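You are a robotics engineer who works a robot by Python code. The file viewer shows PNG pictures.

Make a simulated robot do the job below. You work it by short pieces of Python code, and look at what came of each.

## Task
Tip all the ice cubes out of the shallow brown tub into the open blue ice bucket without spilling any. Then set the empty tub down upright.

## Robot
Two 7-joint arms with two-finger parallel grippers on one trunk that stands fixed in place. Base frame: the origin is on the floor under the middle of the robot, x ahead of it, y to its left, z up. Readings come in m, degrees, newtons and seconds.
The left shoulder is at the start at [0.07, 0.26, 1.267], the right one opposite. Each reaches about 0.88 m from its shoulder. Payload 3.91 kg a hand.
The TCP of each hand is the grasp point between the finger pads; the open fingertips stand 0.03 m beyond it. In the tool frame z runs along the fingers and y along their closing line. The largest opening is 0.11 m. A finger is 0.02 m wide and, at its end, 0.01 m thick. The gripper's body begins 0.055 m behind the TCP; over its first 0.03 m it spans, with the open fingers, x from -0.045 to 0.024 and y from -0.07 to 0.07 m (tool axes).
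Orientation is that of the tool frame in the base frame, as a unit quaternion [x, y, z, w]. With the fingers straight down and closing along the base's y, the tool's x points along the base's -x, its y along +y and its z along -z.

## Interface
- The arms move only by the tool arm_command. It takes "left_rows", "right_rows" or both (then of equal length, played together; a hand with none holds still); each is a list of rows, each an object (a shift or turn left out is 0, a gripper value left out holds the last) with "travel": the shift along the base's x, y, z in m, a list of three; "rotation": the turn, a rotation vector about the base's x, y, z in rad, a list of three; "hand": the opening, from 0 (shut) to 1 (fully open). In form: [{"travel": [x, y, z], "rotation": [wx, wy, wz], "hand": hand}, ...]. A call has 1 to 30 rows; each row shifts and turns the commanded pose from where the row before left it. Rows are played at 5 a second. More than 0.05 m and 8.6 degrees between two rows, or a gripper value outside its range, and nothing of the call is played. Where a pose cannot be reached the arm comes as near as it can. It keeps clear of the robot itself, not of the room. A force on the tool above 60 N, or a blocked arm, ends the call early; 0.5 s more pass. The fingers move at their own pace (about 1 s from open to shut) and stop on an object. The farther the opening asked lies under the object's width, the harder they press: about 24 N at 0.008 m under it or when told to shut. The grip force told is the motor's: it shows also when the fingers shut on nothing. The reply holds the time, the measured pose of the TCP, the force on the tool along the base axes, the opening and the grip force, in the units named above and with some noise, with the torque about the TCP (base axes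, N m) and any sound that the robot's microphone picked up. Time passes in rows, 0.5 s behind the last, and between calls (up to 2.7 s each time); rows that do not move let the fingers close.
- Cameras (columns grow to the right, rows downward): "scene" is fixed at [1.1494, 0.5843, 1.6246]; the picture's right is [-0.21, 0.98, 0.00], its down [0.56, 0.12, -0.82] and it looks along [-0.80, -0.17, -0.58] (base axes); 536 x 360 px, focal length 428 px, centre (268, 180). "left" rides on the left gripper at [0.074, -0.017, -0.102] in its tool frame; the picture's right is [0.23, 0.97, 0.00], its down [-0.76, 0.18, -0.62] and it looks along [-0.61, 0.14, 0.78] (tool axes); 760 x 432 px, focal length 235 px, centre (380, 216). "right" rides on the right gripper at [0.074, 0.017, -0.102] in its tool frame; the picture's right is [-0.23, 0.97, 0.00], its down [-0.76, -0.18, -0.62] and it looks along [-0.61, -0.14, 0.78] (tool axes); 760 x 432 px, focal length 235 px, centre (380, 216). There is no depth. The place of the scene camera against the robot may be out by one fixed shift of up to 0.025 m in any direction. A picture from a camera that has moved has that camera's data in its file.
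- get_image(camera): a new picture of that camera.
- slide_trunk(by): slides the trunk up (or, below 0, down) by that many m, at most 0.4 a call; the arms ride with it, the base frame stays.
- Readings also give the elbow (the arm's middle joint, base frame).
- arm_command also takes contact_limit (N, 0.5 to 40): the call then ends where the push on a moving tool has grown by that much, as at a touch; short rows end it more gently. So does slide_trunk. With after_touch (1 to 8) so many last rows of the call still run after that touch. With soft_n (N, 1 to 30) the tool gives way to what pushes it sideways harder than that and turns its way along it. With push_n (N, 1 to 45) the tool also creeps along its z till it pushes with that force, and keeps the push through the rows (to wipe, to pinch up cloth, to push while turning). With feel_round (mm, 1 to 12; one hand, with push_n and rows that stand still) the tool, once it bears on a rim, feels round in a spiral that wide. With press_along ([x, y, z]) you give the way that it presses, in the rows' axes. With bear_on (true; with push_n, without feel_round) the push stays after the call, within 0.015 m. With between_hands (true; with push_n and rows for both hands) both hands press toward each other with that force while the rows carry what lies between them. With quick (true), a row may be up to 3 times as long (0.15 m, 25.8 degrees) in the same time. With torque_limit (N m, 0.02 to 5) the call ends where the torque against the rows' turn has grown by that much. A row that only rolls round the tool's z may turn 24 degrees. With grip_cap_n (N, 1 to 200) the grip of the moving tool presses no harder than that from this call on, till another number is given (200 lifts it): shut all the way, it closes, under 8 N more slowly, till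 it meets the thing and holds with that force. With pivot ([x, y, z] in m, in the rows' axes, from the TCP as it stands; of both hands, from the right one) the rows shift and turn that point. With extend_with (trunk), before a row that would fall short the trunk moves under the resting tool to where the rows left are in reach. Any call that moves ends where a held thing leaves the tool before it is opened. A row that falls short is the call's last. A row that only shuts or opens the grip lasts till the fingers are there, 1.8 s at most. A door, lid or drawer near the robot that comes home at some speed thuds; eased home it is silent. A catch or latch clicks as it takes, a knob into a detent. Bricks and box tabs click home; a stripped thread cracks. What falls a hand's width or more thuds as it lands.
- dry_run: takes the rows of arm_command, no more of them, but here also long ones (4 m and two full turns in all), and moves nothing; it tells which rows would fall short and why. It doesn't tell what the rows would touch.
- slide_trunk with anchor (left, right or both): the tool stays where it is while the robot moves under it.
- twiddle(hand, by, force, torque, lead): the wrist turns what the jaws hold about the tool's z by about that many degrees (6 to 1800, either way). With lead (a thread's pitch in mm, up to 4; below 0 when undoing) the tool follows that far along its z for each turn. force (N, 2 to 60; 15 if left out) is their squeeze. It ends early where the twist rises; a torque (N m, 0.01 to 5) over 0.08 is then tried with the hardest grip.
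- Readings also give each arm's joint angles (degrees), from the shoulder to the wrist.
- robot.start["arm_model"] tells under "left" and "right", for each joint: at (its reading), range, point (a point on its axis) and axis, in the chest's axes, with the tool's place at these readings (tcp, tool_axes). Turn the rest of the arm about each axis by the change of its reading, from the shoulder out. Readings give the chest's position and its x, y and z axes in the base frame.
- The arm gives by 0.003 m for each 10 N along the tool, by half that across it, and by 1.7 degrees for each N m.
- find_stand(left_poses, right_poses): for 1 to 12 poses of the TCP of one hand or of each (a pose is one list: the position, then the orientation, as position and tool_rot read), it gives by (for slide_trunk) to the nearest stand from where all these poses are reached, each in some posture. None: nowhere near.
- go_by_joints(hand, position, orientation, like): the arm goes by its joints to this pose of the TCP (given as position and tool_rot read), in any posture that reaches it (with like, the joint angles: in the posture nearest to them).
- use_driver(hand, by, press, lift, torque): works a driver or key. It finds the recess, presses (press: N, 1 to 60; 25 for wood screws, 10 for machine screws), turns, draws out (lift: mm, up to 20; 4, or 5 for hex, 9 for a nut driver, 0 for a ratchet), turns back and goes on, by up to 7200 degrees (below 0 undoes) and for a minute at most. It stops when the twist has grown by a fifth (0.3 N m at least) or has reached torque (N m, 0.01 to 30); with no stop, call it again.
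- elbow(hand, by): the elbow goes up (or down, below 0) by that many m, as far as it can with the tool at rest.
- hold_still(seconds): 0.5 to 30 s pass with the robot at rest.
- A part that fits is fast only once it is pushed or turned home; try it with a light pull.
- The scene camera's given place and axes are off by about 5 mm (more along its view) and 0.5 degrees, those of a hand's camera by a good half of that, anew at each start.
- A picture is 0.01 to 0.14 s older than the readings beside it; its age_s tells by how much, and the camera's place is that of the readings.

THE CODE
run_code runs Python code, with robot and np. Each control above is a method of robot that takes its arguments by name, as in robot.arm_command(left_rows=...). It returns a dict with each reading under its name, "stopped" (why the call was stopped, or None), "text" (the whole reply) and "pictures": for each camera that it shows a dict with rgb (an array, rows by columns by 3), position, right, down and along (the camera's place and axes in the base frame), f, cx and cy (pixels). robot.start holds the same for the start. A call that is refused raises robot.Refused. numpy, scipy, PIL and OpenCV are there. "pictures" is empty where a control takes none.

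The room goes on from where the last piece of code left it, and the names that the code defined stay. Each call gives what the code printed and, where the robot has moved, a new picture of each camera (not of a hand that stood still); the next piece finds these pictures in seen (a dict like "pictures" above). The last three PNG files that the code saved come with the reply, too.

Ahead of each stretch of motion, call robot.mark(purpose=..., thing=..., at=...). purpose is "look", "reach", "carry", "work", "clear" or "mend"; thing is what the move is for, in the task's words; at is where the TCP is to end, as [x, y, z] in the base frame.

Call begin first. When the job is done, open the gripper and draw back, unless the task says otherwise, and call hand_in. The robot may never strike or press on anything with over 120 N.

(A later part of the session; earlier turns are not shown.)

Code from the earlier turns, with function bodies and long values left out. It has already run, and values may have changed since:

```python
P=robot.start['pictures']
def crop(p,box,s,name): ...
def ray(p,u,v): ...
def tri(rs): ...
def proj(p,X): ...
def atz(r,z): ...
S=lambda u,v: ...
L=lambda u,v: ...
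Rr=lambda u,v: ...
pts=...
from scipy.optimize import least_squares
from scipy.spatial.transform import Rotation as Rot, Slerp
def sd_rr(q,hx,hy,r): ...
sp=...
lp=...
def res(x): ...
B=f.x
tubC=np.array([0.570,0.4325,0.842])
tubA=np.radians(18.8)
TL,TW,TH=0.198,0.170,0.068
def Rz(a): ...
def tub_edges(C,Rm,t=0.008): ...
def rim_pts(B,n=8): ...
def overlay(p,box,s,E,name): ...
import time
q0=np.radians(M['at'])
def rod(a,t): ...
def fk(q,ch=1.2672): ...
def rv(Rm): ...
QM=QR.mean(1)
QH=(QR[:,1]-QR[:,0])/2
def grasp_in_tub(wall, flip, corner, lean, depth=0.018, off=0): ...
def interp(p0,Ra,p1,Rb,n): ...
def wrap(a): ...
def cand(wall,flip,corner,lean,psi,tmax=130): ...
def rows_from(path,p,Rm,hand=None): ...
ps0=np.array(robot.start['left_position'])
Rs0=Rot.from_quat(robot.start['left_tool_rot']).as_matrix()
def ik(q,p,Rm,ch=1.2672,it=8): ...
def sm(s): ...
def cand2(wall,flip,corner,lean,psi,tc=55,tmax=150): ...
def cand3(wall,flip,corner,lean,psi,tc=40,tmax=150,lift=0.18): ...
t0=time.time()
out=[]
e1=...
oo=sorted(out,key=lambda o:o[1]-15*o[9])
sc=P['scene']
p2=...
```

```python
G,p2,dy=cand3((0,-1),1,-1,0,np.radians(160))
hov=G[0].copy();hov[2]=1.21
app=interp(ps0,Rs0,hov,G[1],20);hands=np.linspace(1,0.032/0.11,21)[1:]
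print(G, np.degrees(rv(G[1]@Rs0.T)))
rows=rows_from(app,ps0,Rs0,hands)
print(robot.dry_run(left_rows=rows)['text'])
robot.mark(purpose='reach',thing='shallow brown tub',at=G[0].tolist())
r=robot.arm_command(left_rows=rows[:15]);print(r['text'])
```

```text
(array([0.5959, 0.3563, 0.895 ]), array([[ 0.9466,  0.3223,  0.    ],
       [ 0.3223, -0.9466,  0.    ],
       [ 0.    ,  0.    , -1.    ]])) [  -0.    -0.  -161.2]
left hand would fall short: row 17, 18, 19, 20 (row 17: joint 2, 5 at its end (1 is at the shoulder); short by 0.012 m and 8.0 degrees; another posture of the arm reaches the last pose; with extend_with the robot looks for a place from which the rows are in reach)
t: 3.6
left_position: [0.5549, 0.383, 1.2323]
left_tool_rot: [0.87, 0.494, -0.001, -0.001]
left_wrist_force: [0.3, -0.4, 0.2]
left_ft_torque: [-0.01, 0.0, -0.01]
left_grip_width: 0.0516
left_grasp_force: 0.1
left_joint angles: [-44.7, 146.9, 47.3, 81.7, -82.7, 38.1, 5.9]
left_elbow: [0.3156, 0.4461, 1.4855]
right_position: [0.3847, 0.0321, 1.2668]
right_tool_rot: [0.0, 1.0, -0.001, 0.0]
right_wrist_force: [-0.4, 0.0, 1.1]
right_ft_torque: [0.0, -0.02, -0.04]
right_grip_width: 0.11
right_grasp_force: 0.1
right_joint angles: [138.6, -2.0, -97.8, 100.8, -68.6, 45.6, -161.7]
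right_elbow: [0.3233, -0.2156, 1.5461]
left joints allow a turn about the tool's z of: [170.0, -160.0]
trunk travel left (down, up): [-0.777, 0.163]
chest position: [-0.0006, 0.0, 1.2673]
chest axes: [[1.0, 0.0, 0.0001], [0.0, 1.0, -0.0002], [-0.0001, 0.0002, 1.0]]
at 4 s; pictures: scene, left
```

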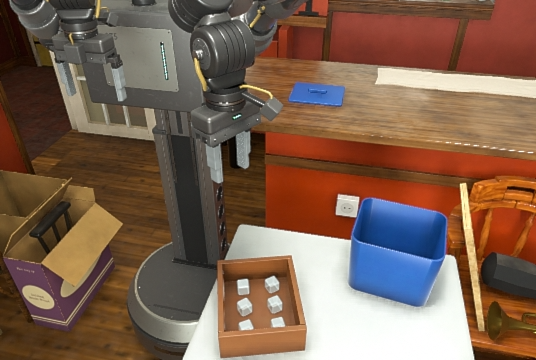

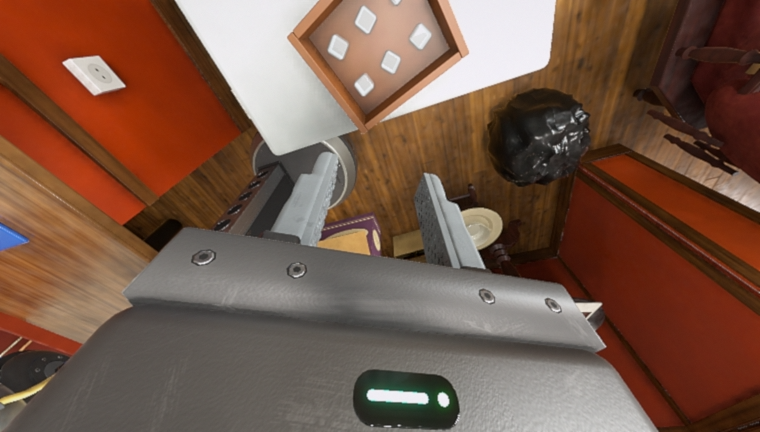

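```python
P1=seen;l1=P1['left'];s1=P1['scene']
print('socket',tri([ray(s1,347,208),ray(l1,98,73)]))
print('lid corner',tri([ray(s1,289,101),ray(l1,29,241)]))
print('foot',atz(ray(l1,250,127),0),atz(ray(l1,240,135),0.08))
print('trim end',tri([ray(s1,266,160),ray(l1,151,201)]))
for z in (0.8,0.85,0.9,0.95,1.0):print(z,atz(ray(l1,0,140),z),atz(ray(l1,150,247),z),atz(ray(s1,400,143),z),atz(ray(s1,270,131),z))
crop(l1,(0,0,330,380),4,'a.png');crop(l1,(260,0,500,160),6,'b.png');crop(s1,(170,0,330,200),6,'c.png')
```

```text
socket (array([-0.2562,  0.6125,  0.5193]), [0.0054, 0.0054])
lid corner (array([-0.2814,  0.3462,  0.9577]), [0.0059, 0.0059])
foot [-0.2486  0.272   0.    ] [-0.2769  0.2636  0.08  ]
trim end (array([-0.4367,  0.2285,  0.5828]), [0.0001, 0.0001])
0.8 [-0.3277  0.5332  0.8   ] [-0.3082  0.1548  0.8   ] [-0.331   0.7732  0.8   ] [-0.3175  0.2718  0.8   ]
0.85 [-0.243   0.5259  0.85  ] [-0.2253  0.1829  0.85  ] [-0.2413  0.7618  0.85  ] [-0.2286  0.2907  0.85  ]
0.9 [-0.1584  0.5186  0.9   ] [-0.1425  0.211   0.9   ] [-0.1515  0.7503  0.9   ] [-0.1396  0.3097  0.9   ]
0.95 [-0.0737  0.5114  0.95  ] [-0.0597  0.2391  0.95  ] [-0.0617  0.7389  0.95  ] [-0.0507  0.3286  0.95  ]
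1.0 [0.0109 0.5041 1.    ] [0.0231 0.2672 1.    ] [0.028  0.7274 1.    ] [0.0383 0.3476 1.    ]
at 4 s; pictures: a.png, b.png, c.png
```

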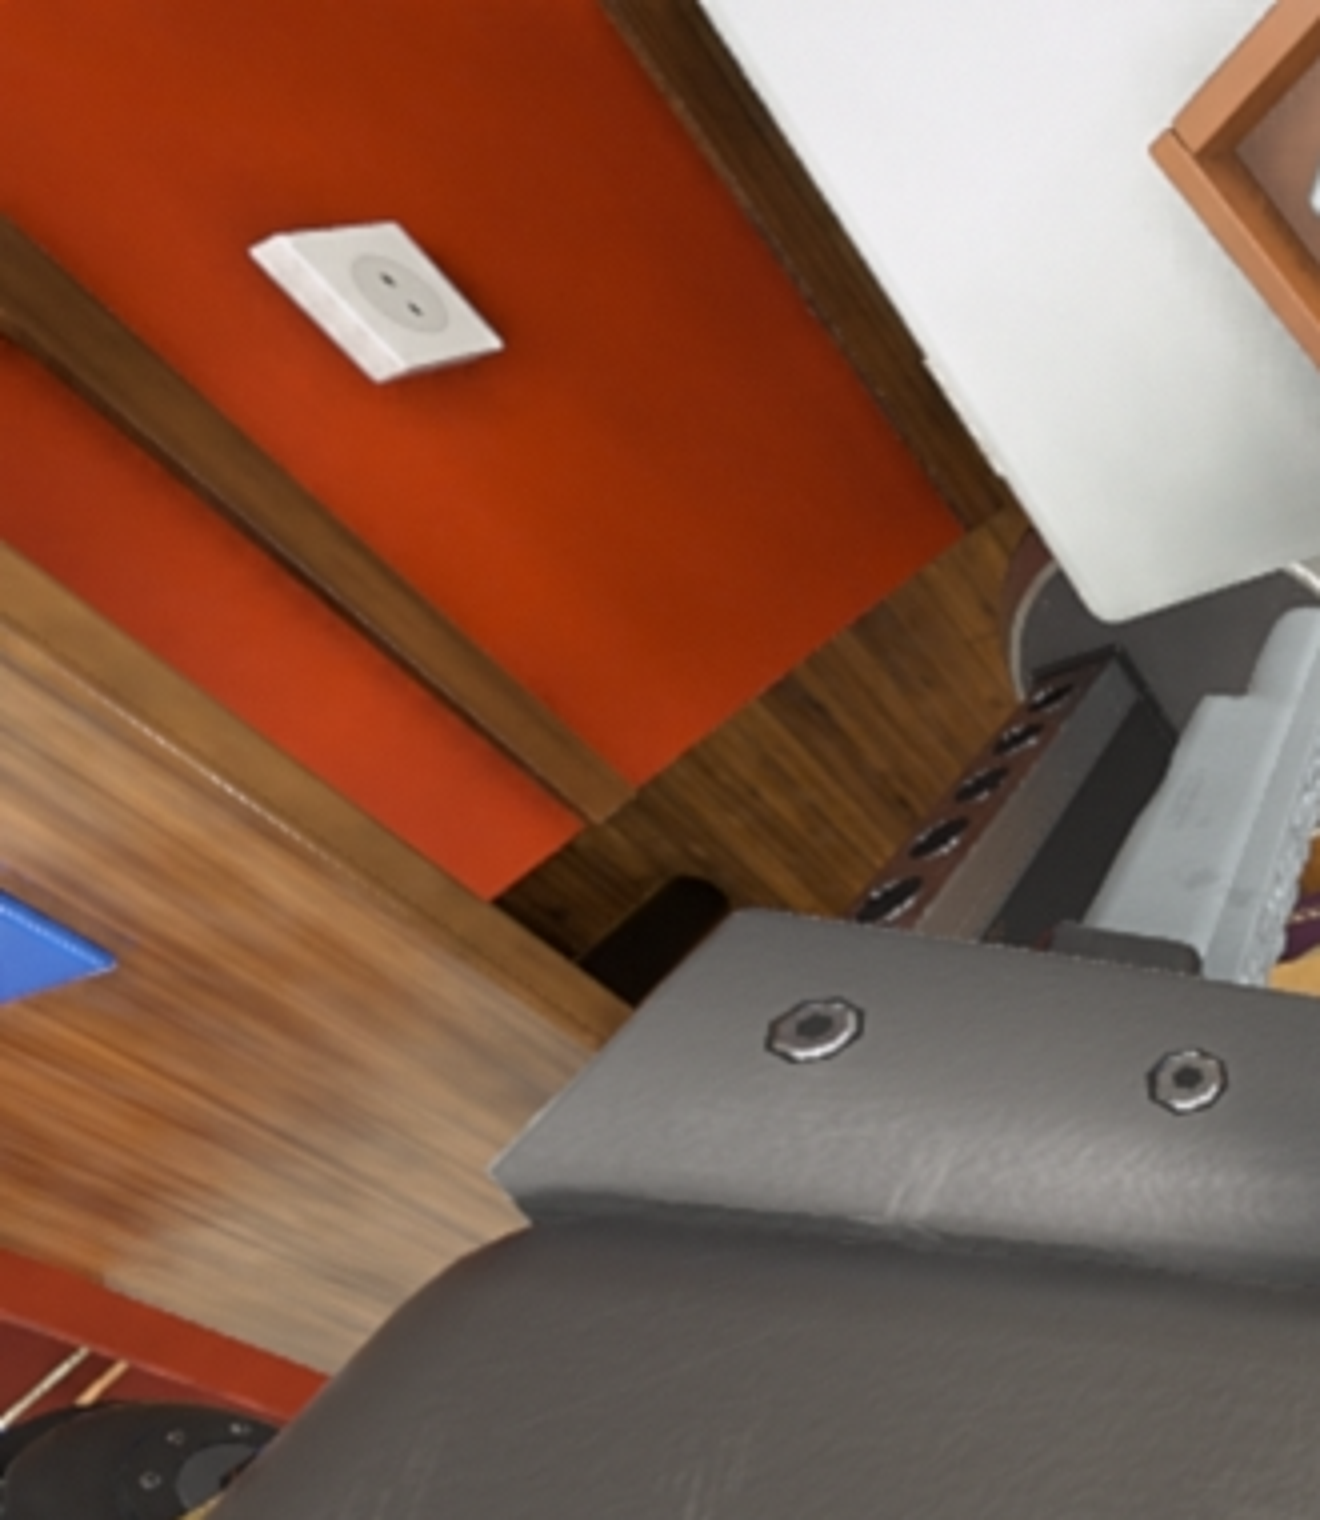

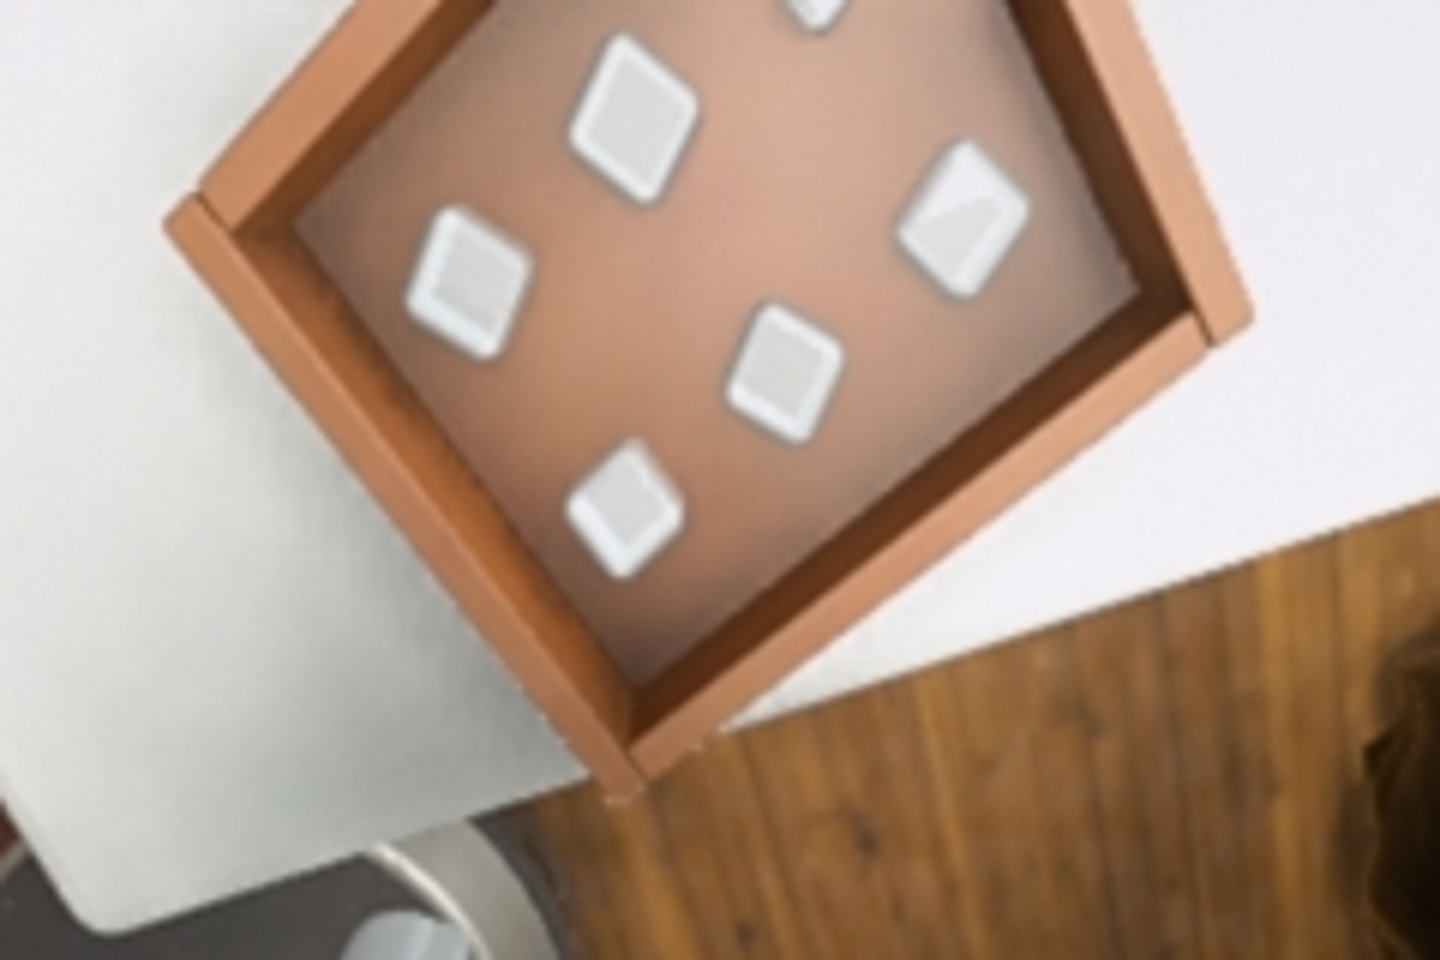

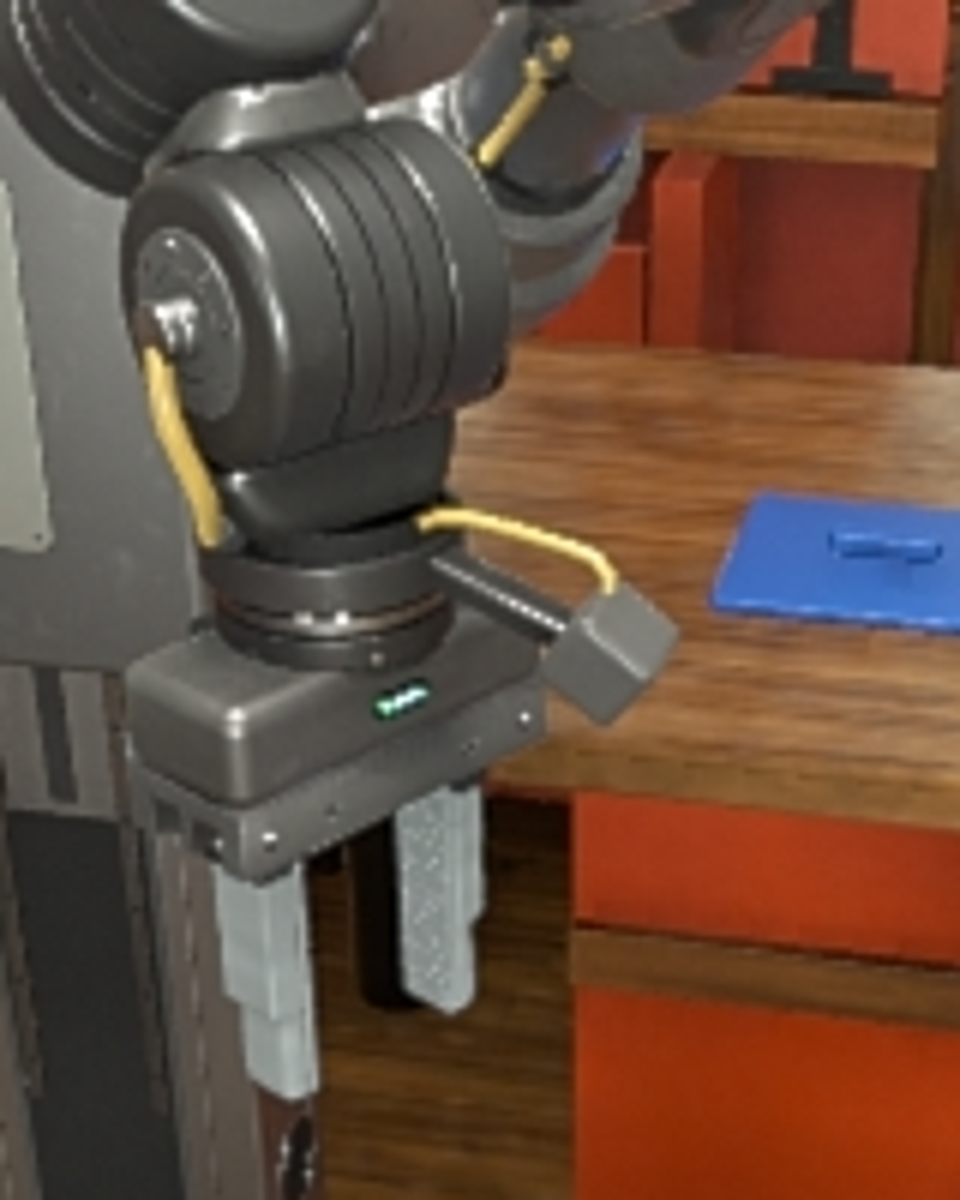

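```python
import cv2
from scipy.ndimage import map_coordinates,gaussian_filter1d
def avg(cam,n=6):
    ims=[robot.get_image(camera=cam)['pictures'][cam] for _ in range(n)]
    p=dict(ims[-1]);p['rgb']=np.mean([i['rgb'] for i in ims],0).round().astype(np.uint8);return p
l1=avg('left');s1=avg('scene')
def edge(p,a,b,w=2.5,ch=None):
    a=np.array(a,float);b=np.array(b,float);t=(b-a)/np.linalg.norm(b-a);n=np.array([-t[1],t[0]]);im=p['rgb'].astype(float);o=[]
    ss=np.arange(-w-2,w+2.01,0.1)
    for s in np.linspace(0,1,40):
        c=a+(b-a)*s;q=c+ss[:,None]*n-0.5
        pr=np.array([map_coordinates(im[...,k],[q[:,1],q[:,0]],order=1,mode='nearest') for k in range(3)])
        g=np.linalg.norm(gaussian_filter1d(pr,7,axis=1,order=1),axis=0);g[np.abs(ss)>w]=0
        o.append((s,ss[g.argmax()]))
    o=np.array(o);f=least_squares(lambda x:x[0]+x[1]*o[:,0]-o[:,1],[np.median(o[:,1]),0],loss='cauchy',f_scale=0.3).x
    return a+n*f[0],b+n*(f[0]+f[1])
def atx(r,x0,k=-0.045):
    o,d=r;t=(x0+k*(o[1]-0.27)-o[0])/(d[0]-k*d[1]);return o+d*t
eL={'under':edge(l1,(5,139),(118,222)),'trimlow':edge(l1,(8,60),(150,190)),'sk':edge(l1,(154,5),(235,124))}
eS={'under':edge(s1,(275,132.5),(525,159)),'trimlow':edge(s1,(272,165),(450,185.5))}
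print(eL,eS)
for nm,p,e in [('L',l1,eL),('S',s1,eS)]:
    print(nm,'trim',[atx(ray(p,*a),-0.26) for a in e['trimlow']])
    for x0 in (-0.26,-0.2,-0.15,-0.1,-0.05):print(nm,x0,[atx(ray(p,*a),x0) for a in e['under']])
print('skirt top',[atx(ray(l1,*a),-0.27) for a in eL['sk']])
print('trim end',atx(ray(l1,158.5,197),-0.265),atx(ray(s1,266,164.5),-0.265),'socket',atx(ray(l1,100,73.5),-0.25),atx(ray(s1,347.3,208),-0.25))
for z in (0.85,0.9,0.95,1.0):print('lid',atz(ray(l1,29,241),z),atz(ray(s1,288.5,101),z))
crop(P['scene'],(60,0,280,200),6,'a.png')
```

```text
{'under': (array([  4.9298, 139.0956]), array([117.9431, 222.0774])), 'trimlow': (array([ 8.162, 59.823]), array([150.3743, 189.5911])), 'sk': (array([153.0644,   5.6368]), array([234.8126, 124.1276]))} {'under': (array([274.983 , 132.6608]), array([524.9449, 159.5197])), 'trimlow': (array([272.0087, 164.9248]), array([449.8074, 187.1728]))}
L trim [array([-0.278 ,  0.6699,  0.6744]), array([-0.2611,  0.2948,  0.6848])]
L -0.26 [array([-0.2716,  0.5275,  0.8254]), array([-0.2602,  0.275 ,  0.8276])]
L -0.2 [array([-0.2114,  0.5224,  0.8616]), array([-0.2008,  0.2878,  0.8635])]
L -0.15 [array([-0.1612,  0.5181,  0.8917]), array([-0.1513,  0.2985,  0.8935])]
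L -0.1 [array([-0.111 ,  0.5138,  0.9218]), array([-0.1018,  0.3091,  0.9235])]
L -0.05 [array([-0.0608,  0.5096,  0.9519]), array([-0.0522,  0.3198,  0.9535])]
S trim [array([-0.261 ,  0.2925,  0.6781]), array([-0.2921,  0.9827,  0.6529])]
S -0.26 [array([-0.2615,  0.3032,  0.8266]), array([-0.302 ,  1.2035,  0.8026])]
S -0.2 [array([-0.202 ,  0.3151,  0.8602]), array([-0.2408,  1.1774,  0.8372])]
S -0.15 [array([-0.1525,  0.3249,  0.8883]), array([-0.1899,  1.1557,  0.8661])]
S -0.1 [array([-0.1029,  0.3348,  0.9163]), array([-0.1389,  1.1339,  0.895 ])]
S -0.05 [array([-0.0534,  0.3447,  0.9443]), array([-0.0879,  1.1122,  0.9238])]
skirt top [array([-0.2945,  0.8155,  0.0406]), array([-0.2722,  0.3184,  0.0699])]
trim end [-0.2647  0.2634  0.6818] [-0.2649  0.2669  0.674 ] socket [-0.2655  0.6153  0.5116] [-0.2653  0.6105  0.507 ]
lid [-0.5398  0.3079  0.85  ] [-0.5012  0.3123  0.85  ]
lid [-0.4245  0.3231  0.9   ] [-0.3946  0.3298  0.9   ]
lid [-0.3093  0.3383  0.95  ] [-0.2881  0.3474  0.95  ]
lid [-0.194   0.3535  1.    ] [-0.1815  0.365   1.    ]
at 4 s; pictures: a.png
```

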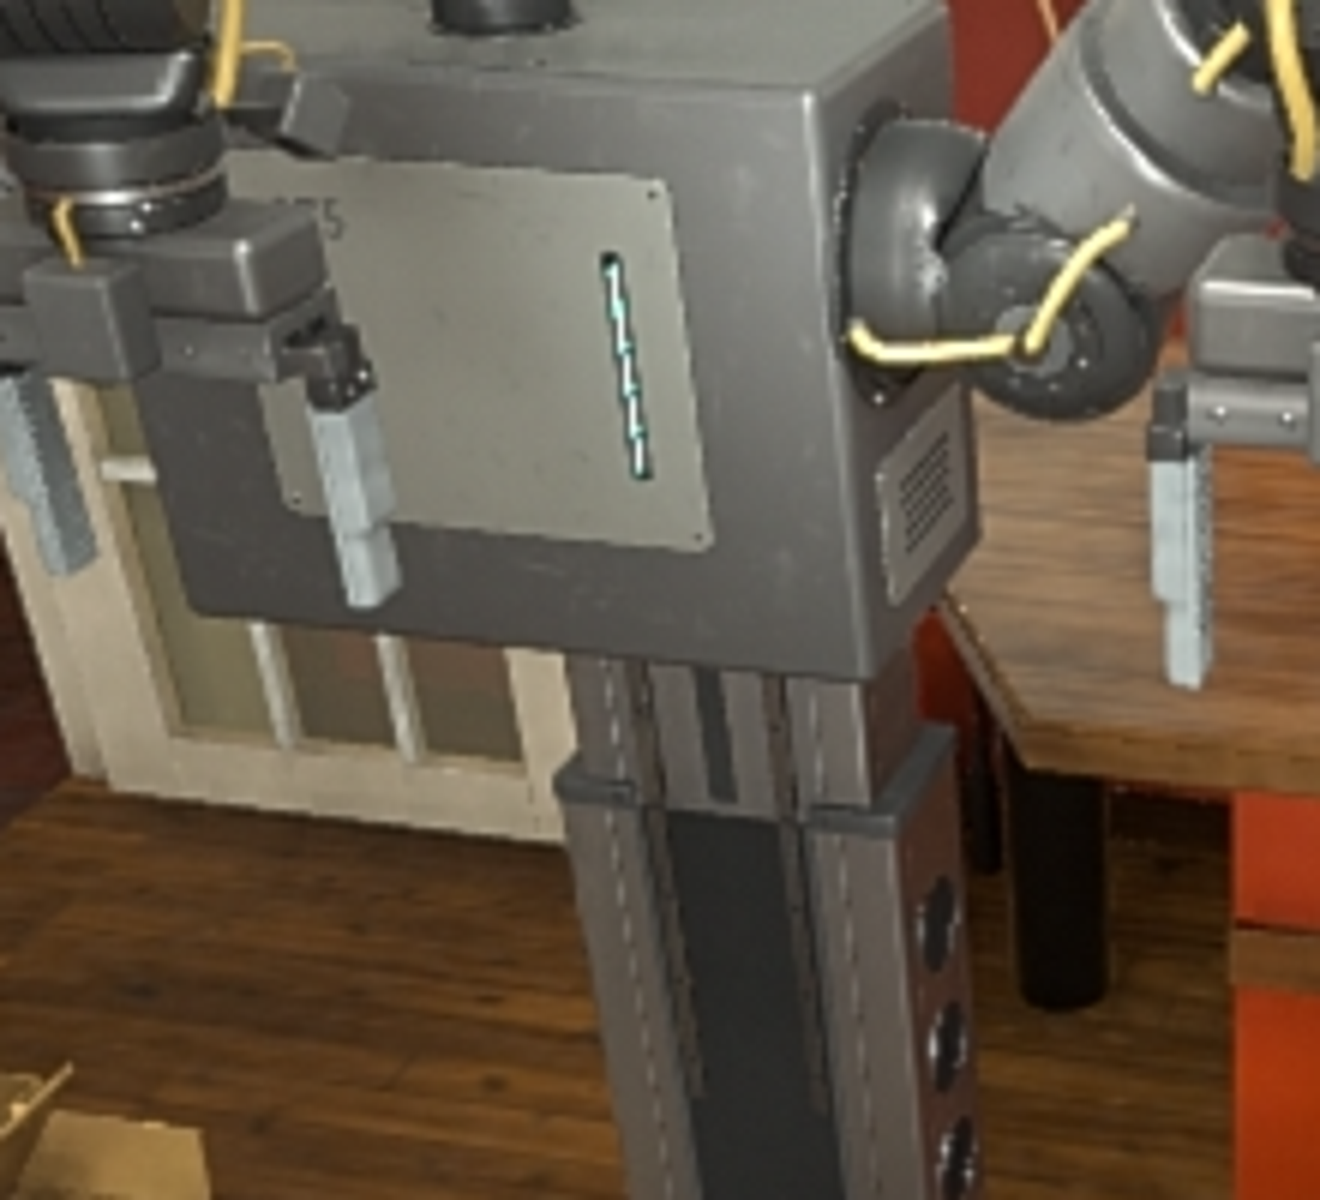

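```python
L1=lambda u,v:ray(P1['left'],260+u/6,v/6)
for k,a in {'n+':(160,220),'n-':(617,807),'f-':(1257,318)}.items():
    s,l,r_=pts[k];print(k,tri([L(*l),Rr(*r_),L1(*a)]),atz(L1(*a),0.910))
print('inner',[atz(L1(*a),0.910) for a in [(232,234),(628,745),(1192,313)]])
print('cube',[ (Rz(tubA).T@(atz(L1(*a),0.872)-tubC)) for a in [(773,302),(844,356),(797,442),(726,394)]])
qg=np.radians([-62,147,56,79,-77,26,-29])
for ch2 in (1.25,1.3,1.35,1.4):
  for psi in (155,165,175,185):
    G,p2,dy=cand3((0,-1),1,-1,0,np.radians(psi))
    q=qg;o=[]
    for i,(p,Rm) in enumerate(p2):
        q,e,ps=ik(q,p,Rm,ch2,it=10)
        if i in (0,12,15,18):o.append((round(float(e),3),ps[3].round(2),ps[4].round(2)))
    print(ch2,psi,*[' '.join(map(str,a)) for a in o],np.degrees(q).round(),sep=' | ')
```

```text
n+ (array([0.4491, 0.4839, 0.9094]), [0.0032, 0.0043, 0.0062]) [0.4459 0.4893 0.91  ]
n- (array([0.5031, 0.321 , 0.9107]), [0.0019, 0.0022, 0.0032]) [0.5015 0.3237 0.91  ]
f- (array([0.6955, 0.386 , 0.9043]), [0.0036, 0.0015, 0.003]) [0.6949 0.3897 0.91  ]
inner [array([0.461 , 0.4817, 0.91  ]), array([0.5109, 0.3399, 0.91  ]), array([0.6797, 0.3956, 0.91  ])]
cube [array([ 0.0094, -0.0091,  0.03  ]), array([ 0.0181, -0.0306,  0.03  ]), array([-0.0038, -0.0397,  0.03  ]), array([-0.0132, -0.0185,  0.03  ])]
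1.25 | 155 | 0.0 [0.36 0.46 1.4 ] [0.56 0.36 1.34] | 0.0 [0.01 0.6  1.09] [0.14 0.74 1.22] | 0.0 [-0.02  0.56  1.03] [0.08 0.76 1.1 ] | 0.0 [0.02 0.52 0.98] [0.08 0.75 1.  ] | [-11.  39.  76.  68. -53.  78. -84.]
1.25 | 165 | 0.0 [0.36 0.46 1.4 ] [0.56 0.36 1.34] | 0.0 [0.01 0.58 1.06] [0.14 0.71 1.21] | 0.0 [-0.01  0.52  0.98] [0.07 0.71 1.08] | 0.0 [0.03 0.47 0.94] [0.07 0.7  0.99] | [ -7.  29.  82.  82. -50.  66. -85.]
1.25 | 175 | 0.0 [0.36 0.46 1.4 ] [0.56 0.37 1.34] | 0.0 [0.02 0.57 1.03] [0.14 0.68 1.2 ] | 0.0 [0.01 0.48 0.95] [0.07 0.67 1.07] | 0.0 [0.05 0.43 0.91] [0.08 0.65 0.98] | [ -4.  21.  84.  93. -47.  56. -87.]
1.25 | 185 | 0.0 [0.36 0.46 1.4 ] [0.56 0.37 1.34] | 0.0 [0.03 0.55 1.01] [0.15 0.66 1.19] | 0.0 [0.02 0.44 0.92] [0.08 0.62 1.06] | 0.0 [0.07 0.38 0.89] [0.09 0.6  0.97] | [ -1.  14.  84. 103. -43.  48. -92.]
1.3 | 155 | 0.0 [0.37 0.46 1.42] [0.56 0.37 1.34] | 0.0 [-0.    0.59  1.12] [0.14 0.74 1.22] | 0.0 [-0.02  0.55  1.08] [0.08 0.76 1.11] | 0.0 [0.01 0.53 1.04] [0.08 0.75 1.02] | [-16.  41.  66.  59. -51.  90. -92.]
1.3 | 165 | 0.0 [0.37 0.46 1.42] [0.56 0.37 1.34] | 0.0 [0.   0.57 1.09] [0.14 0.71 1.21] | 0.0 [-0.02  0.51  1.03] [0.07 0.71 1.09] | 0.0 [0.01 0.48 0.99] [0.07 0.7  1.  ] | [-12.  30.  76.  74. -51.  75. -93.]
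1.3 | 175 | 0.0 [0.37 0.46 1.42] [0.57 0.37 1.34] | 0.0 [0.01 0.55 1.06] [0.14 0.68 1.2 ] | 0.0 [-0.01  0.46  0.99] [0.07 0.66 1.08] | 0.0 [0.03 0.42 0.96] [0.07 0.65 0.99] | [ -8.  21.  80.  86. -48.  65. -95.]
1.3 | 185 | 0.0 [0.37 0.46 1.42] [0.57 0.37 1.34] | 0.0 [0.02 0.53 1.04] [0.15 0.65 1.19] | 0.0 [0.   0.42 0.96] [0.08 0.62 1.07] | 0.0 [0.04 0.38 0.94] [0.09 0.6  0.98] | [ -6.  13.  79.  96. -41.  57. -97.]
1.35 | 155 | 0.0 [0.38 0.45 1.46] [0.56 0.37 1.34] | 0.0 [-0.01  0.58  1.16] [0.15 0.74 1.23] | 0.0 [-0.02  0.56  1.13] [0.09 0.76 1.12] | 0.0 [0.01 0.54 1.1 ] [0.09 0.75 1.03] | [-17.  43.  55.  50. -43. 102. -93.]
1.35 | 165 | 0.0 [0.38 0.45 1.46] [0.56 0.37 1.34] | 0.0 [-0.01  0.55  1.12] [0.14 0.71 1.21] | 0.0 [-0.03  0.5   1.08] [0.07 0.71 1.1 ] | 0.0 [0.   0.49 1.06] [0.07 0.71 1.02] | [ -16.   33.   66.   64.  -49.   87. -101.]
1.35 | 175 | 0.0 [0.38 0.45 1.46] [0.56 0.37 1.34] | 0.0 [-0.01  0.53  1.1 ] [0.14 0.68 1.2 ] | 0.0 [-0.02  0.46  1.04] [0.07 0.66 1.09] | 0.0 [0.01 0.43 1.02] [0.07 0.66 1.01] | [ -12.   22.   72.   77.  -45.   75. -101.]
1.35 | 185 | 0.001 [0.38 0.45 1.46] [0.56 0.37 1.34] | 0.0 [-0.01  0.51  1.08] [0.15 0.65 1.19] | 0.0 [-0.02  0.42  1.02] [0.08 0.62 1.08] | 0.0 [0.01 0.38 0.99] [0.09 0.6  1.  ] | [ -11.   14.   72.   88.  -35.   67. -101.]
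1.4 | 155 | 0.024 [0.38 0.45 1.51] [0.54 0.38 1.35] | 0.0 [0.08 0.64 1.38] [0.14 0.74 1.18] | 0.0 [0.02 0.55 1.16] [0.14 0.71 1.04] | 0.0 [0.08 0.5  1.11] [0.14 0.7  1.01] | [ -2.  36.  54.  39.  22. 110. -30.]
1.4 | 165 | 0.024 [0.38 0.45 1.51] [0.54 0.39 1.35] | 0.0 [0.07 0.64 1.4 ] [0.14 0.71 1.19] | 0.112 [-0.02  0.63  1.39] [0.06 0.69 1.18] | 0.0 [0.   0.49 1.1 ] [0.09 0.69 1.03] | [ 164.  147. -125.   56.  -27.   96.  -88.]
1.4 | 175 | 0.024 [0.38 0.45 1.51] [0.54 0.39 1.35] | 0.0 [0.07 0.64 1.41] [0.14 0.68 1.19] | 0.104 [-0.01  0.63  1.39] [0.07 0.66 1.17] | 0.035 [0.04 0.48 1.09] [0.17 0.65 0.99] | [ 170.  147. -147.   55.   84.   80.   -3.]
1.4 | 185 | 0.024 [0.38 0.45 1.51] [0.54 0.39 1.35] | 0.0 [0.07 0.64 1.41] [0.15 0.66 1.19] | 0.102 [-0.01  0.63  1.39] [0.08 0.64 1.17] | 0.069 [-0.01  0.48  1.1 ] [0.14 0.64 1.01] | [ 161.  147. -147.   68.   64.   73.  -34.]
at 4 s; pictures: none, as the robot has not moved
```

```python
G,p2,dy=cand3((0,-1),1,-1,0,np.radians(160))
RG=G[1];pg=np.array([0.596,0.3585,0.895])
cur=app[14]
path=interp(*cur,pg+[0,0,0.187+0.06],RG,6)
rows=rows_from(path,*cur,np.linspace(hands[14],0.036/0.11,7)[1:])
t=robot.dry_run(left_rows=rows+[{'travel':[0,0,-0.03]}]*2)['text'];print(t)
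def show(r):
    for k in ('stopped','t','left_position','left_tool_rot','left_wrist_force','left_ft_torque','left_grip_width','left_grasp_force','left_joint angles','left_elbow','chest position'):print(k,r.get(k))
    for k in r:
        if not k.startswith(('left_','right_','chest','trunk','left joints')) and k not in('stopped','t','text','pictures'):print(k,r[k])
if t.startswith('every'):
    robot.mark(purpose='reach',thing='shallow brown tub',at=pg.tolist())
    r=robot.arm_command(left_rows=rows);show(r)
    if not r['stopped']:
        r=robot.slide_trunk(by=-0.187);show(r)
```

```text
every row is in reach
stopped None
t 5.7
left_position [0.5936, 0.359, 1.1434]
left_tool_rot [0.986, 0.164, 0.001, 0.0]
left_wrist_force [-0.1, -0.2, 0.1]
left_ft_torque [0.03, 0.04, 0.01]
left_grip_width 0.0354
left_grasp_force 0.1
left_joint angles [-61.6, 146.8, 60.9, 76.0, -83.7, 25.7, -32.8]
left_elbow [0.3676, 0.4442, 1.4128]
chest position [-0.0003, 0.0002, 1.2676]
stopped None
t 8.6
left_position [0.5957, 0.3598, 0.9563]
left_tool_rot [0.986, 0.165, 0.001, 0.0]
left_wrist_force [0.0, 0.0, 0.2]
left_ft_torque [0.01, 0.05, 0.02]
left_grip_width 0.0354
left_grasp_force 0.0
left_joint angles [-61.5, 146.8, 61.0, 76.0, -83.7, 25.7, -32.8]
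left_elbow [0.37, 0.4455, 1.2259]
chest position [-0.0003, 0.0006, 1.0803]
at 9 s; pictures: scene, right, left
```

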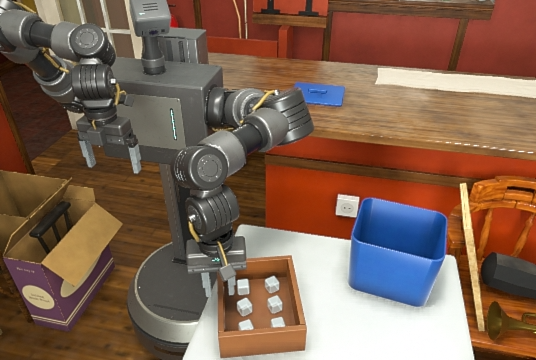

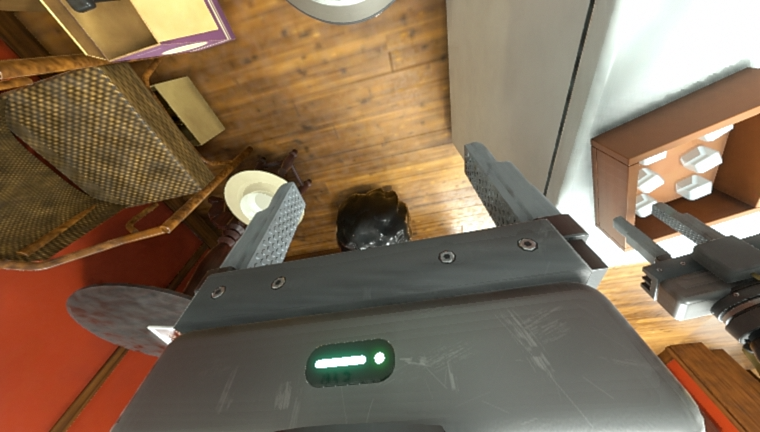

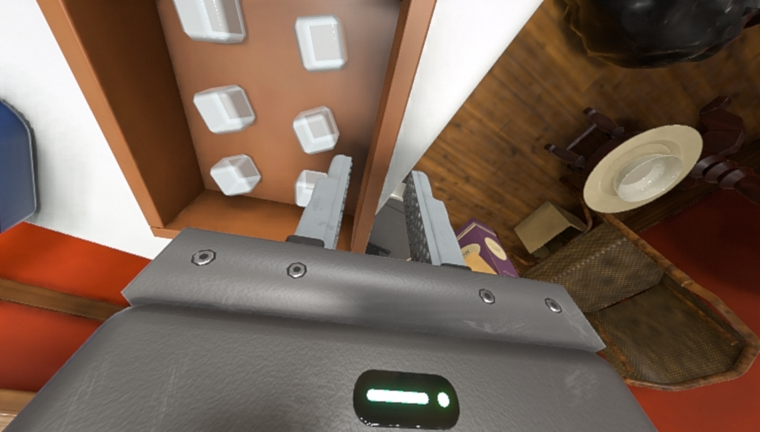

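```python
P2=seen;l2=avg('left',4)
pc=np.array(r['left_position']);Rc=Rot.from_quat(r['left_tool_rot']).as_matrix()
eo=edge(l2,(435,5),(376,212),w=3);ei=edge(l2,(410,5),(358,225),w=4)
print(eo,ei)
for z in (0.906,0.91,0.914):
    print(z,'outer',[Rc.T@(atz(ray(l2,*a),z)-pc) for a in eo],'inner',[Rc.T@(atz(ray(l2,*a),z)-pc) for a in ei])
e2=edge(l2,(39,5),(150,228),w=3)
for z in (0.906,0.91,0.914):print(z,'far outer',[Rc.T@(atz(ray(l2,*a),z)-pc) for a in e2])
E=tub_edges(tubC,Rz(tubA),0.01)+[(pc+Rc@[-0.01,s*0.0177,0.03],pc+Rc@[0.01,s*0.0177,0.03]) for s in (1,-1)]
overlay(l2,(0,0,500,280),3,E,'a.png');overlay(P2['right'],(560,50,760,330),5,E,'b.png')
```

```text
(array([435.8122,   5.2315]), array([375.9249, 211.9786])) (array([410.3149,   5.0744]), array([358.1272, 225.0301]))
0.906 outer [array([0.0886, 0.0078, 0.0505]), array([-0.0424,  0.0067,  0.0502])] inner [array([ 0.0858, -0.0044,  0.0505]), array([-0.0597, -0.0052,  0.0502])]
0.91 outer [array([0.0882, 0.0072, 0.0465]), array([-0.0393,  0.0061,  0.0462])] inner [array([ 0.0855, -0.0047,  0.0465]), array([-0.0562, -0.0055,  0.0462])]
0.914 outer [array([0.0878, 0.0065, 0.0425]), array([-0.0363,  0.0055,  0.0422])] inner [array([ 0.0852, -0.005 ,  0.0425]), array([-0.0528, -0.0058,  0.0422])]
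0.906 far outer [array([ 0.0447, -0.1811,  0.0503]), array([-0.1038, -0.1812,  0.05  ])]
0.91 far outer [array([ 0.0454, -0.1769,  0.0463]), array([-0.0992, -0.1769,  0.046 ])]
0.914 far outer [array([ 0.0462, -0.1726,  0.0423]), array([-0.0946, -0.1726,  0.0421])]
at 9 s; pictures: a.png, b.png
```

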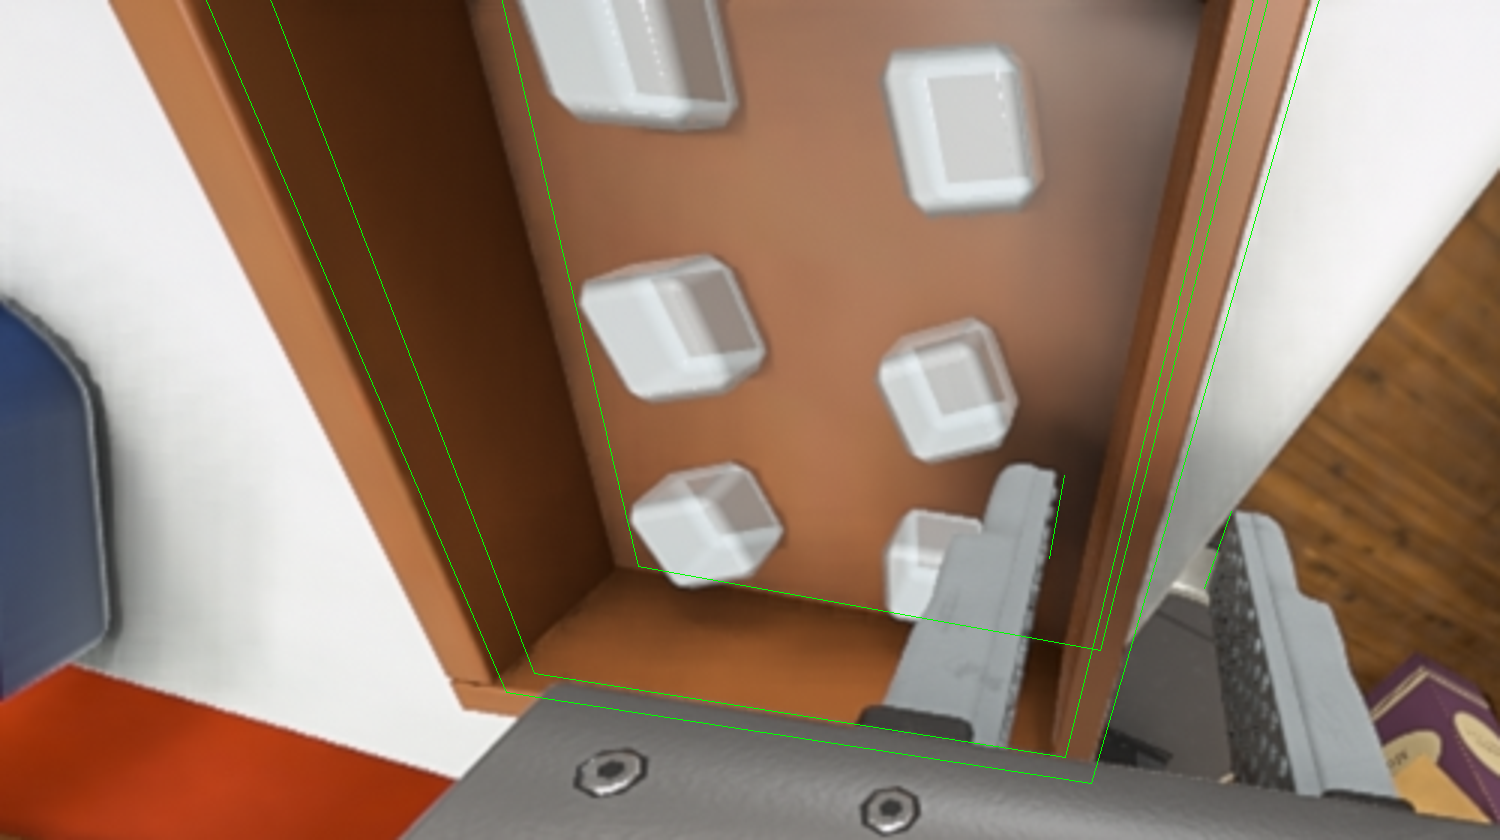

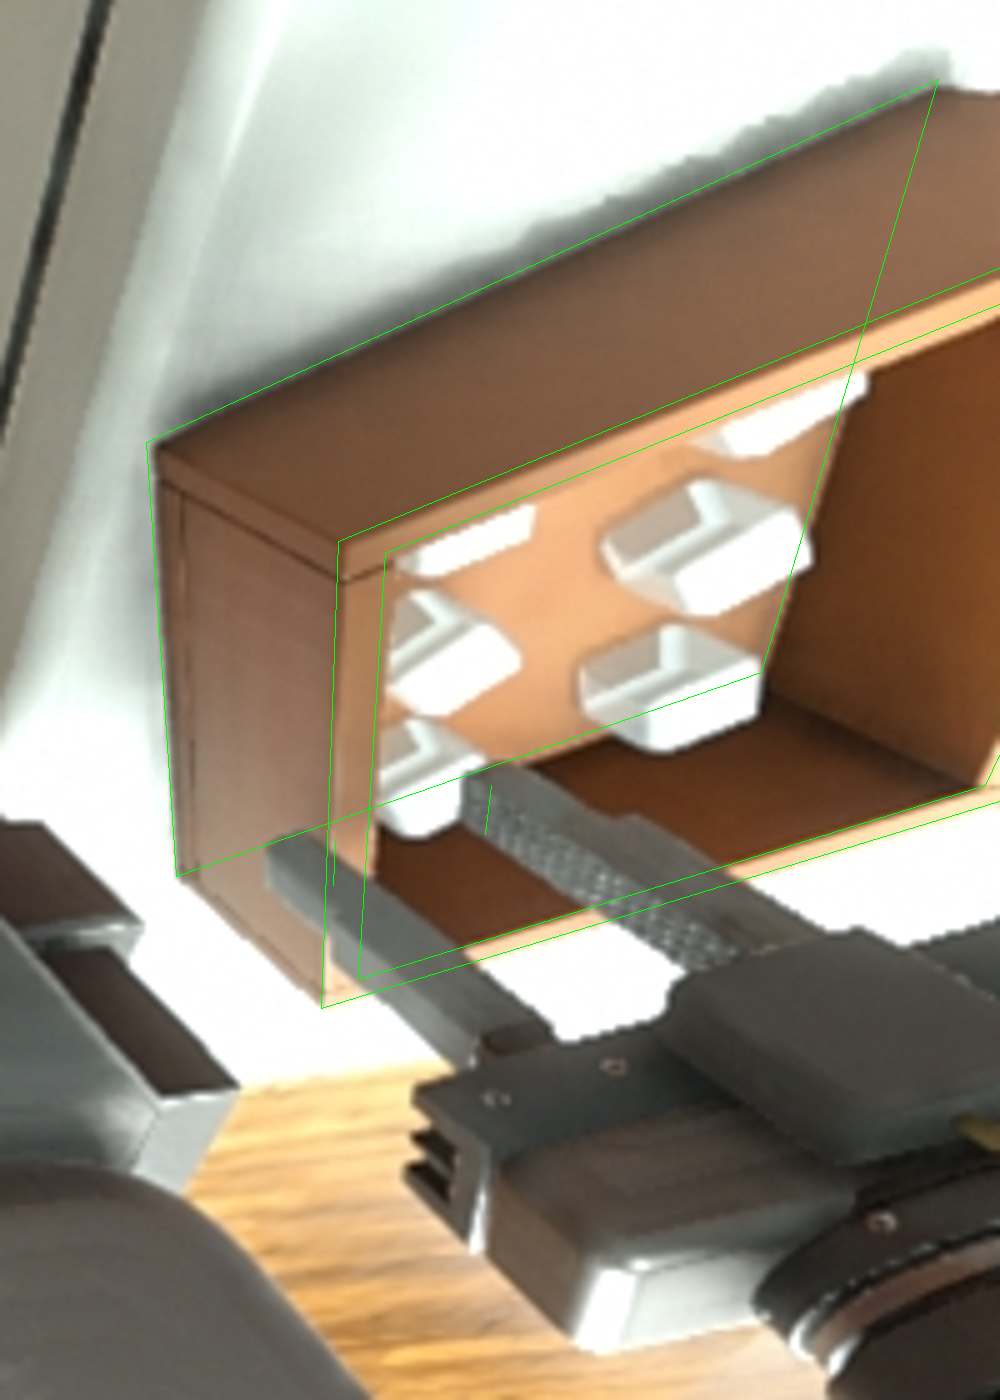

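```python
obs=[]
sg={'n-':(-1,-1),'n+':(-1,1),'f+':(1,1),'f-':(1,-1)}
for k,(s,l,r_) in pts.items():
    obs+=[('scene',P['scene'],(*sg[k],1),(180+s[0]/4,180+s[1]/4)),('left',P['left'],(*sg[k],1),(280+l[0]/4,l[1]/4)),('right',P['right'],(*sg[k],1),(500+r_[0]/5,r_[1]/5))]
obs+=[('left',P['left'],(-1,1,0),(280+105,88)),('right',P['right'],(-1,1,0),(624,54)),('left',P['left'],(-1,-1,0),(280+103/4,385/4)),('right',P['right'],(-1,-1,0),(528,105.4)),('scene',P['scene'],(1,-1,0),(180+163/4,180+711/4)),('scene',P['scene'],(1,1,0),(180+499/4,180+680/4)),('right',P['right'],(1,-1,0),(543,176.4))]
for k,a in {'n+':(160,220),'n-':(617,807),'f-':(1257,318)}.items():obs.append(('left',P1['left'],(*sg[k],1),(260+a[0]/6,a[1]/6)))
obs+=[('left',l2,(-1,1,1),(464/3,709/3))]
for c,a in [((-1,-1,1),(342,551)),((-1,-1,0),(153,452)),((-1,1,0),(942,87)),((1,-1,1),(325,1006)),((1,-1,0),(182,878))]:obs.append(('right',P2['right'],c,(560+a[0]/5,50+a[1]/5)))
cams=['scene','left','right']
def corr(p,c):
    A=np.array([p['right'],p['down'],p['along']]).T;q=dict(p);A2=A@Rot.from_rotvec(c[3:6]).as_matrix()
    q['position']=np.array(p['position'])+A@c[:3];q['right'],q['down'],q['along']=A2.T;q['f']=p['f']*(1+c[6]);return q
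def resb(x):
    C=x[:3];a,l,w,h=x[3:7];cc={k:x[7+7*i:14+7*i] for i,k in enumerate(cams)};o=[]
    W=lambda c:C+Rz(a)@(np.array(c)*[l/2,w/2,h])
    for k,p,c,uv in obs:o+=list((proj(corr(p,cc[k]),W(c))-uv)/0.6)
    q=corr(l2,cc['left'])
    for e,s in ((eo,-1),(e2,1)):
        A_,B_=proj(q,W((-1,s,1))),proj(q,W((0.5,s,1)));t=(B_-A_)/np.linalg.norm(B_-A_)
        for uv in e:o.append(((uv-A_)@[-t[1],t[0]])/0.6)
    for k in cams:o+=list(cc[k]/np.array([0.012 if k=='scene' else 0.003]*3+[0.009 if k=='scene' else 0.005]*3+[0.01]))
    return np.array(o)
f=least_squares(resb,np.r_[tubC,tubA,TL,TW,TH,np.zeros(21)],x_scale=0.01);X=f.x
print(X[:7],np.degrees(X[3]));print(X[7:].reshape(3,7));print(np.abs(f.fun).max(),f.fun.std())
CC={k:X[7+7*i:14+7*i] for i,k in enumerate(cams)}
rs=[ray(corr(P['scene'],CC['scene']),180+u/4,180+v/4) for u,v in sp]+[ray(corr(P['left'],CC['left']),280+u/4,v/4) for u,v in lp]
fb=least_squares(res,B);print(fb.x,np.abs(fb.fun).max())
```

```text
[0.5703 0.4348 0.8525 0.327  0.1966 0.1677 0.0667] 18.736179624101137
[[-0.0009  0.0035 -0.0004  0.0076 -0.0033 -0.0057  0.0029]
 [-0.0012 -0.0006  0.0034 -0.0068  0.0046  0.0016  0.0011]
 [ 0.0015  0.0005 -0.0038 -0.0043  0.0013  0.0061 -0.0106]]
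1.81305935274897 0.7129912067005466
[ 0.3969  0.711   1.0051 -0.1391  0.0812  0.0933  0.025 ] 0.002938380160405079
at 9 s; pictures: none, as the robot has not moved
```

```python
tubC=X[:3].copy();tubA,TL,TW,TH=X[3:7];B=fb.x.copy();WT=0.011
pg=np.array([0.596,0.359,0.902])
robot.mark(purpose='reach',thing='shallow brown tub',at=pg.tolist())
d=pg-pc
r=robot.arm_command(left_rows=[{'travel':(d/4).tolist()}]*4,contact_limit=8);show(r)
F0=np.array(r['left_wrist_force']);M0=np.array(r['left_ft_torque'])
if not r['stopped']:
    r=robot.arm_command(left_rows=[{'hand':0},{},{}]);show(r)
```

```text
stopped None
t 11.2
left_position [0.594, 0.3582, 0.9022]
left_tool_rot [0.986, 0.165, 0.0, 0.0]
left_wrist_force [0.6, -1.1, 0.1]
left_ft_torque [0.02, -0.02, -0.02]
left_grip_width 0.0354
left_grasp_force 0.1
left_joint angles [-63.0, 146.8, 52.8, 81.0, -72.1, 25.3, -26.6]
left_elbow [0.3747, 0.4479, 1.2097]
chest position [-0.0003, 0.0003, 1.0795]
stopped None
t 12.4
left_position [0.5941, 0.3587, 0.9019]
left_tool_rot [0.987, 0.163, 0.0, 0.0]
left_wrist_force [0.3, 1.4, -0.1]
left_ft_torque [-0.01, 0.03, -0.12]
left_grip_width 0.0118
left_grasp_force 24.4
left_joint angles [-63.0, 146.8, 52.7, 80.9, -72.1, 25.3, -26.8]
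left_elbow [0.3747, 0.4479, 1.2097]
chest position [-0.0003, 0.0006, 1.0795]
at 12 s; pictures: scene, left
```

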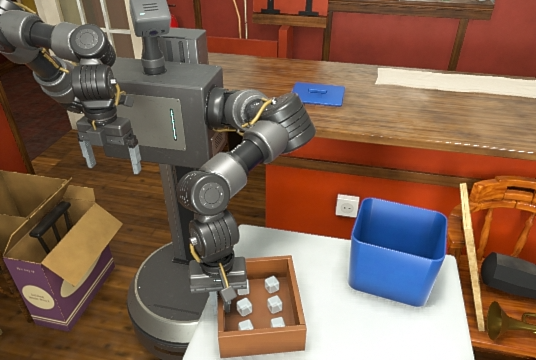

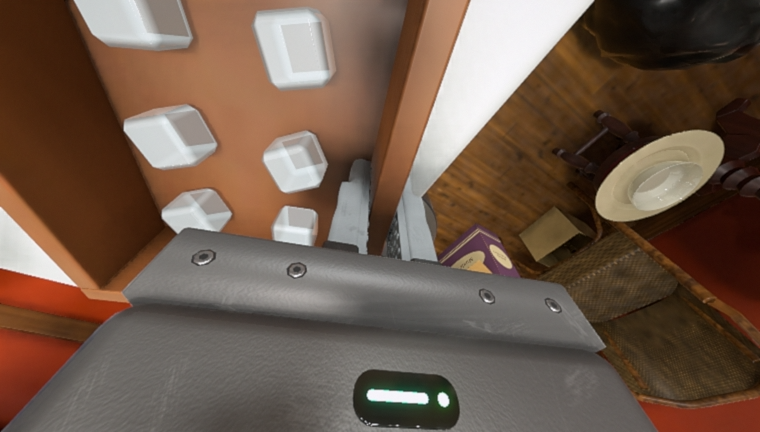

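```python
P3=seen;pG=np.array(r['left_position']);RGm=Rot.from_quat(r['left_tool_rot']).as_matrix()
robot.mark(purpose='carry',thing='shallow brown tub',at=(pG+[0,0,0.22]).tolist())
r=robot.slide_trunk(by=0.04);show(r)
```

```text
stopped None
t 13.6
left_position [0.5963, 0.3592, 0.9419]
left_tool_rot [0.986, 0.165, 0.001, 0.0]
left_wrist_force [-0.2, 0.4, -0.3]
left_ft_torque [0.03, 0.05, 0.02]
left_grip_width 0.0179
left_grasp_force 0.1
left_joint angles [-62.9, 146.8, 52.7, 80.9, -72.0, 25.4, -26.6]
left_elbow [0.3716, 0.4485, 1.2522]
chest position [0.0007, 0.0013, 1.1186]
at 14 s; pictures: scene, right, left
```

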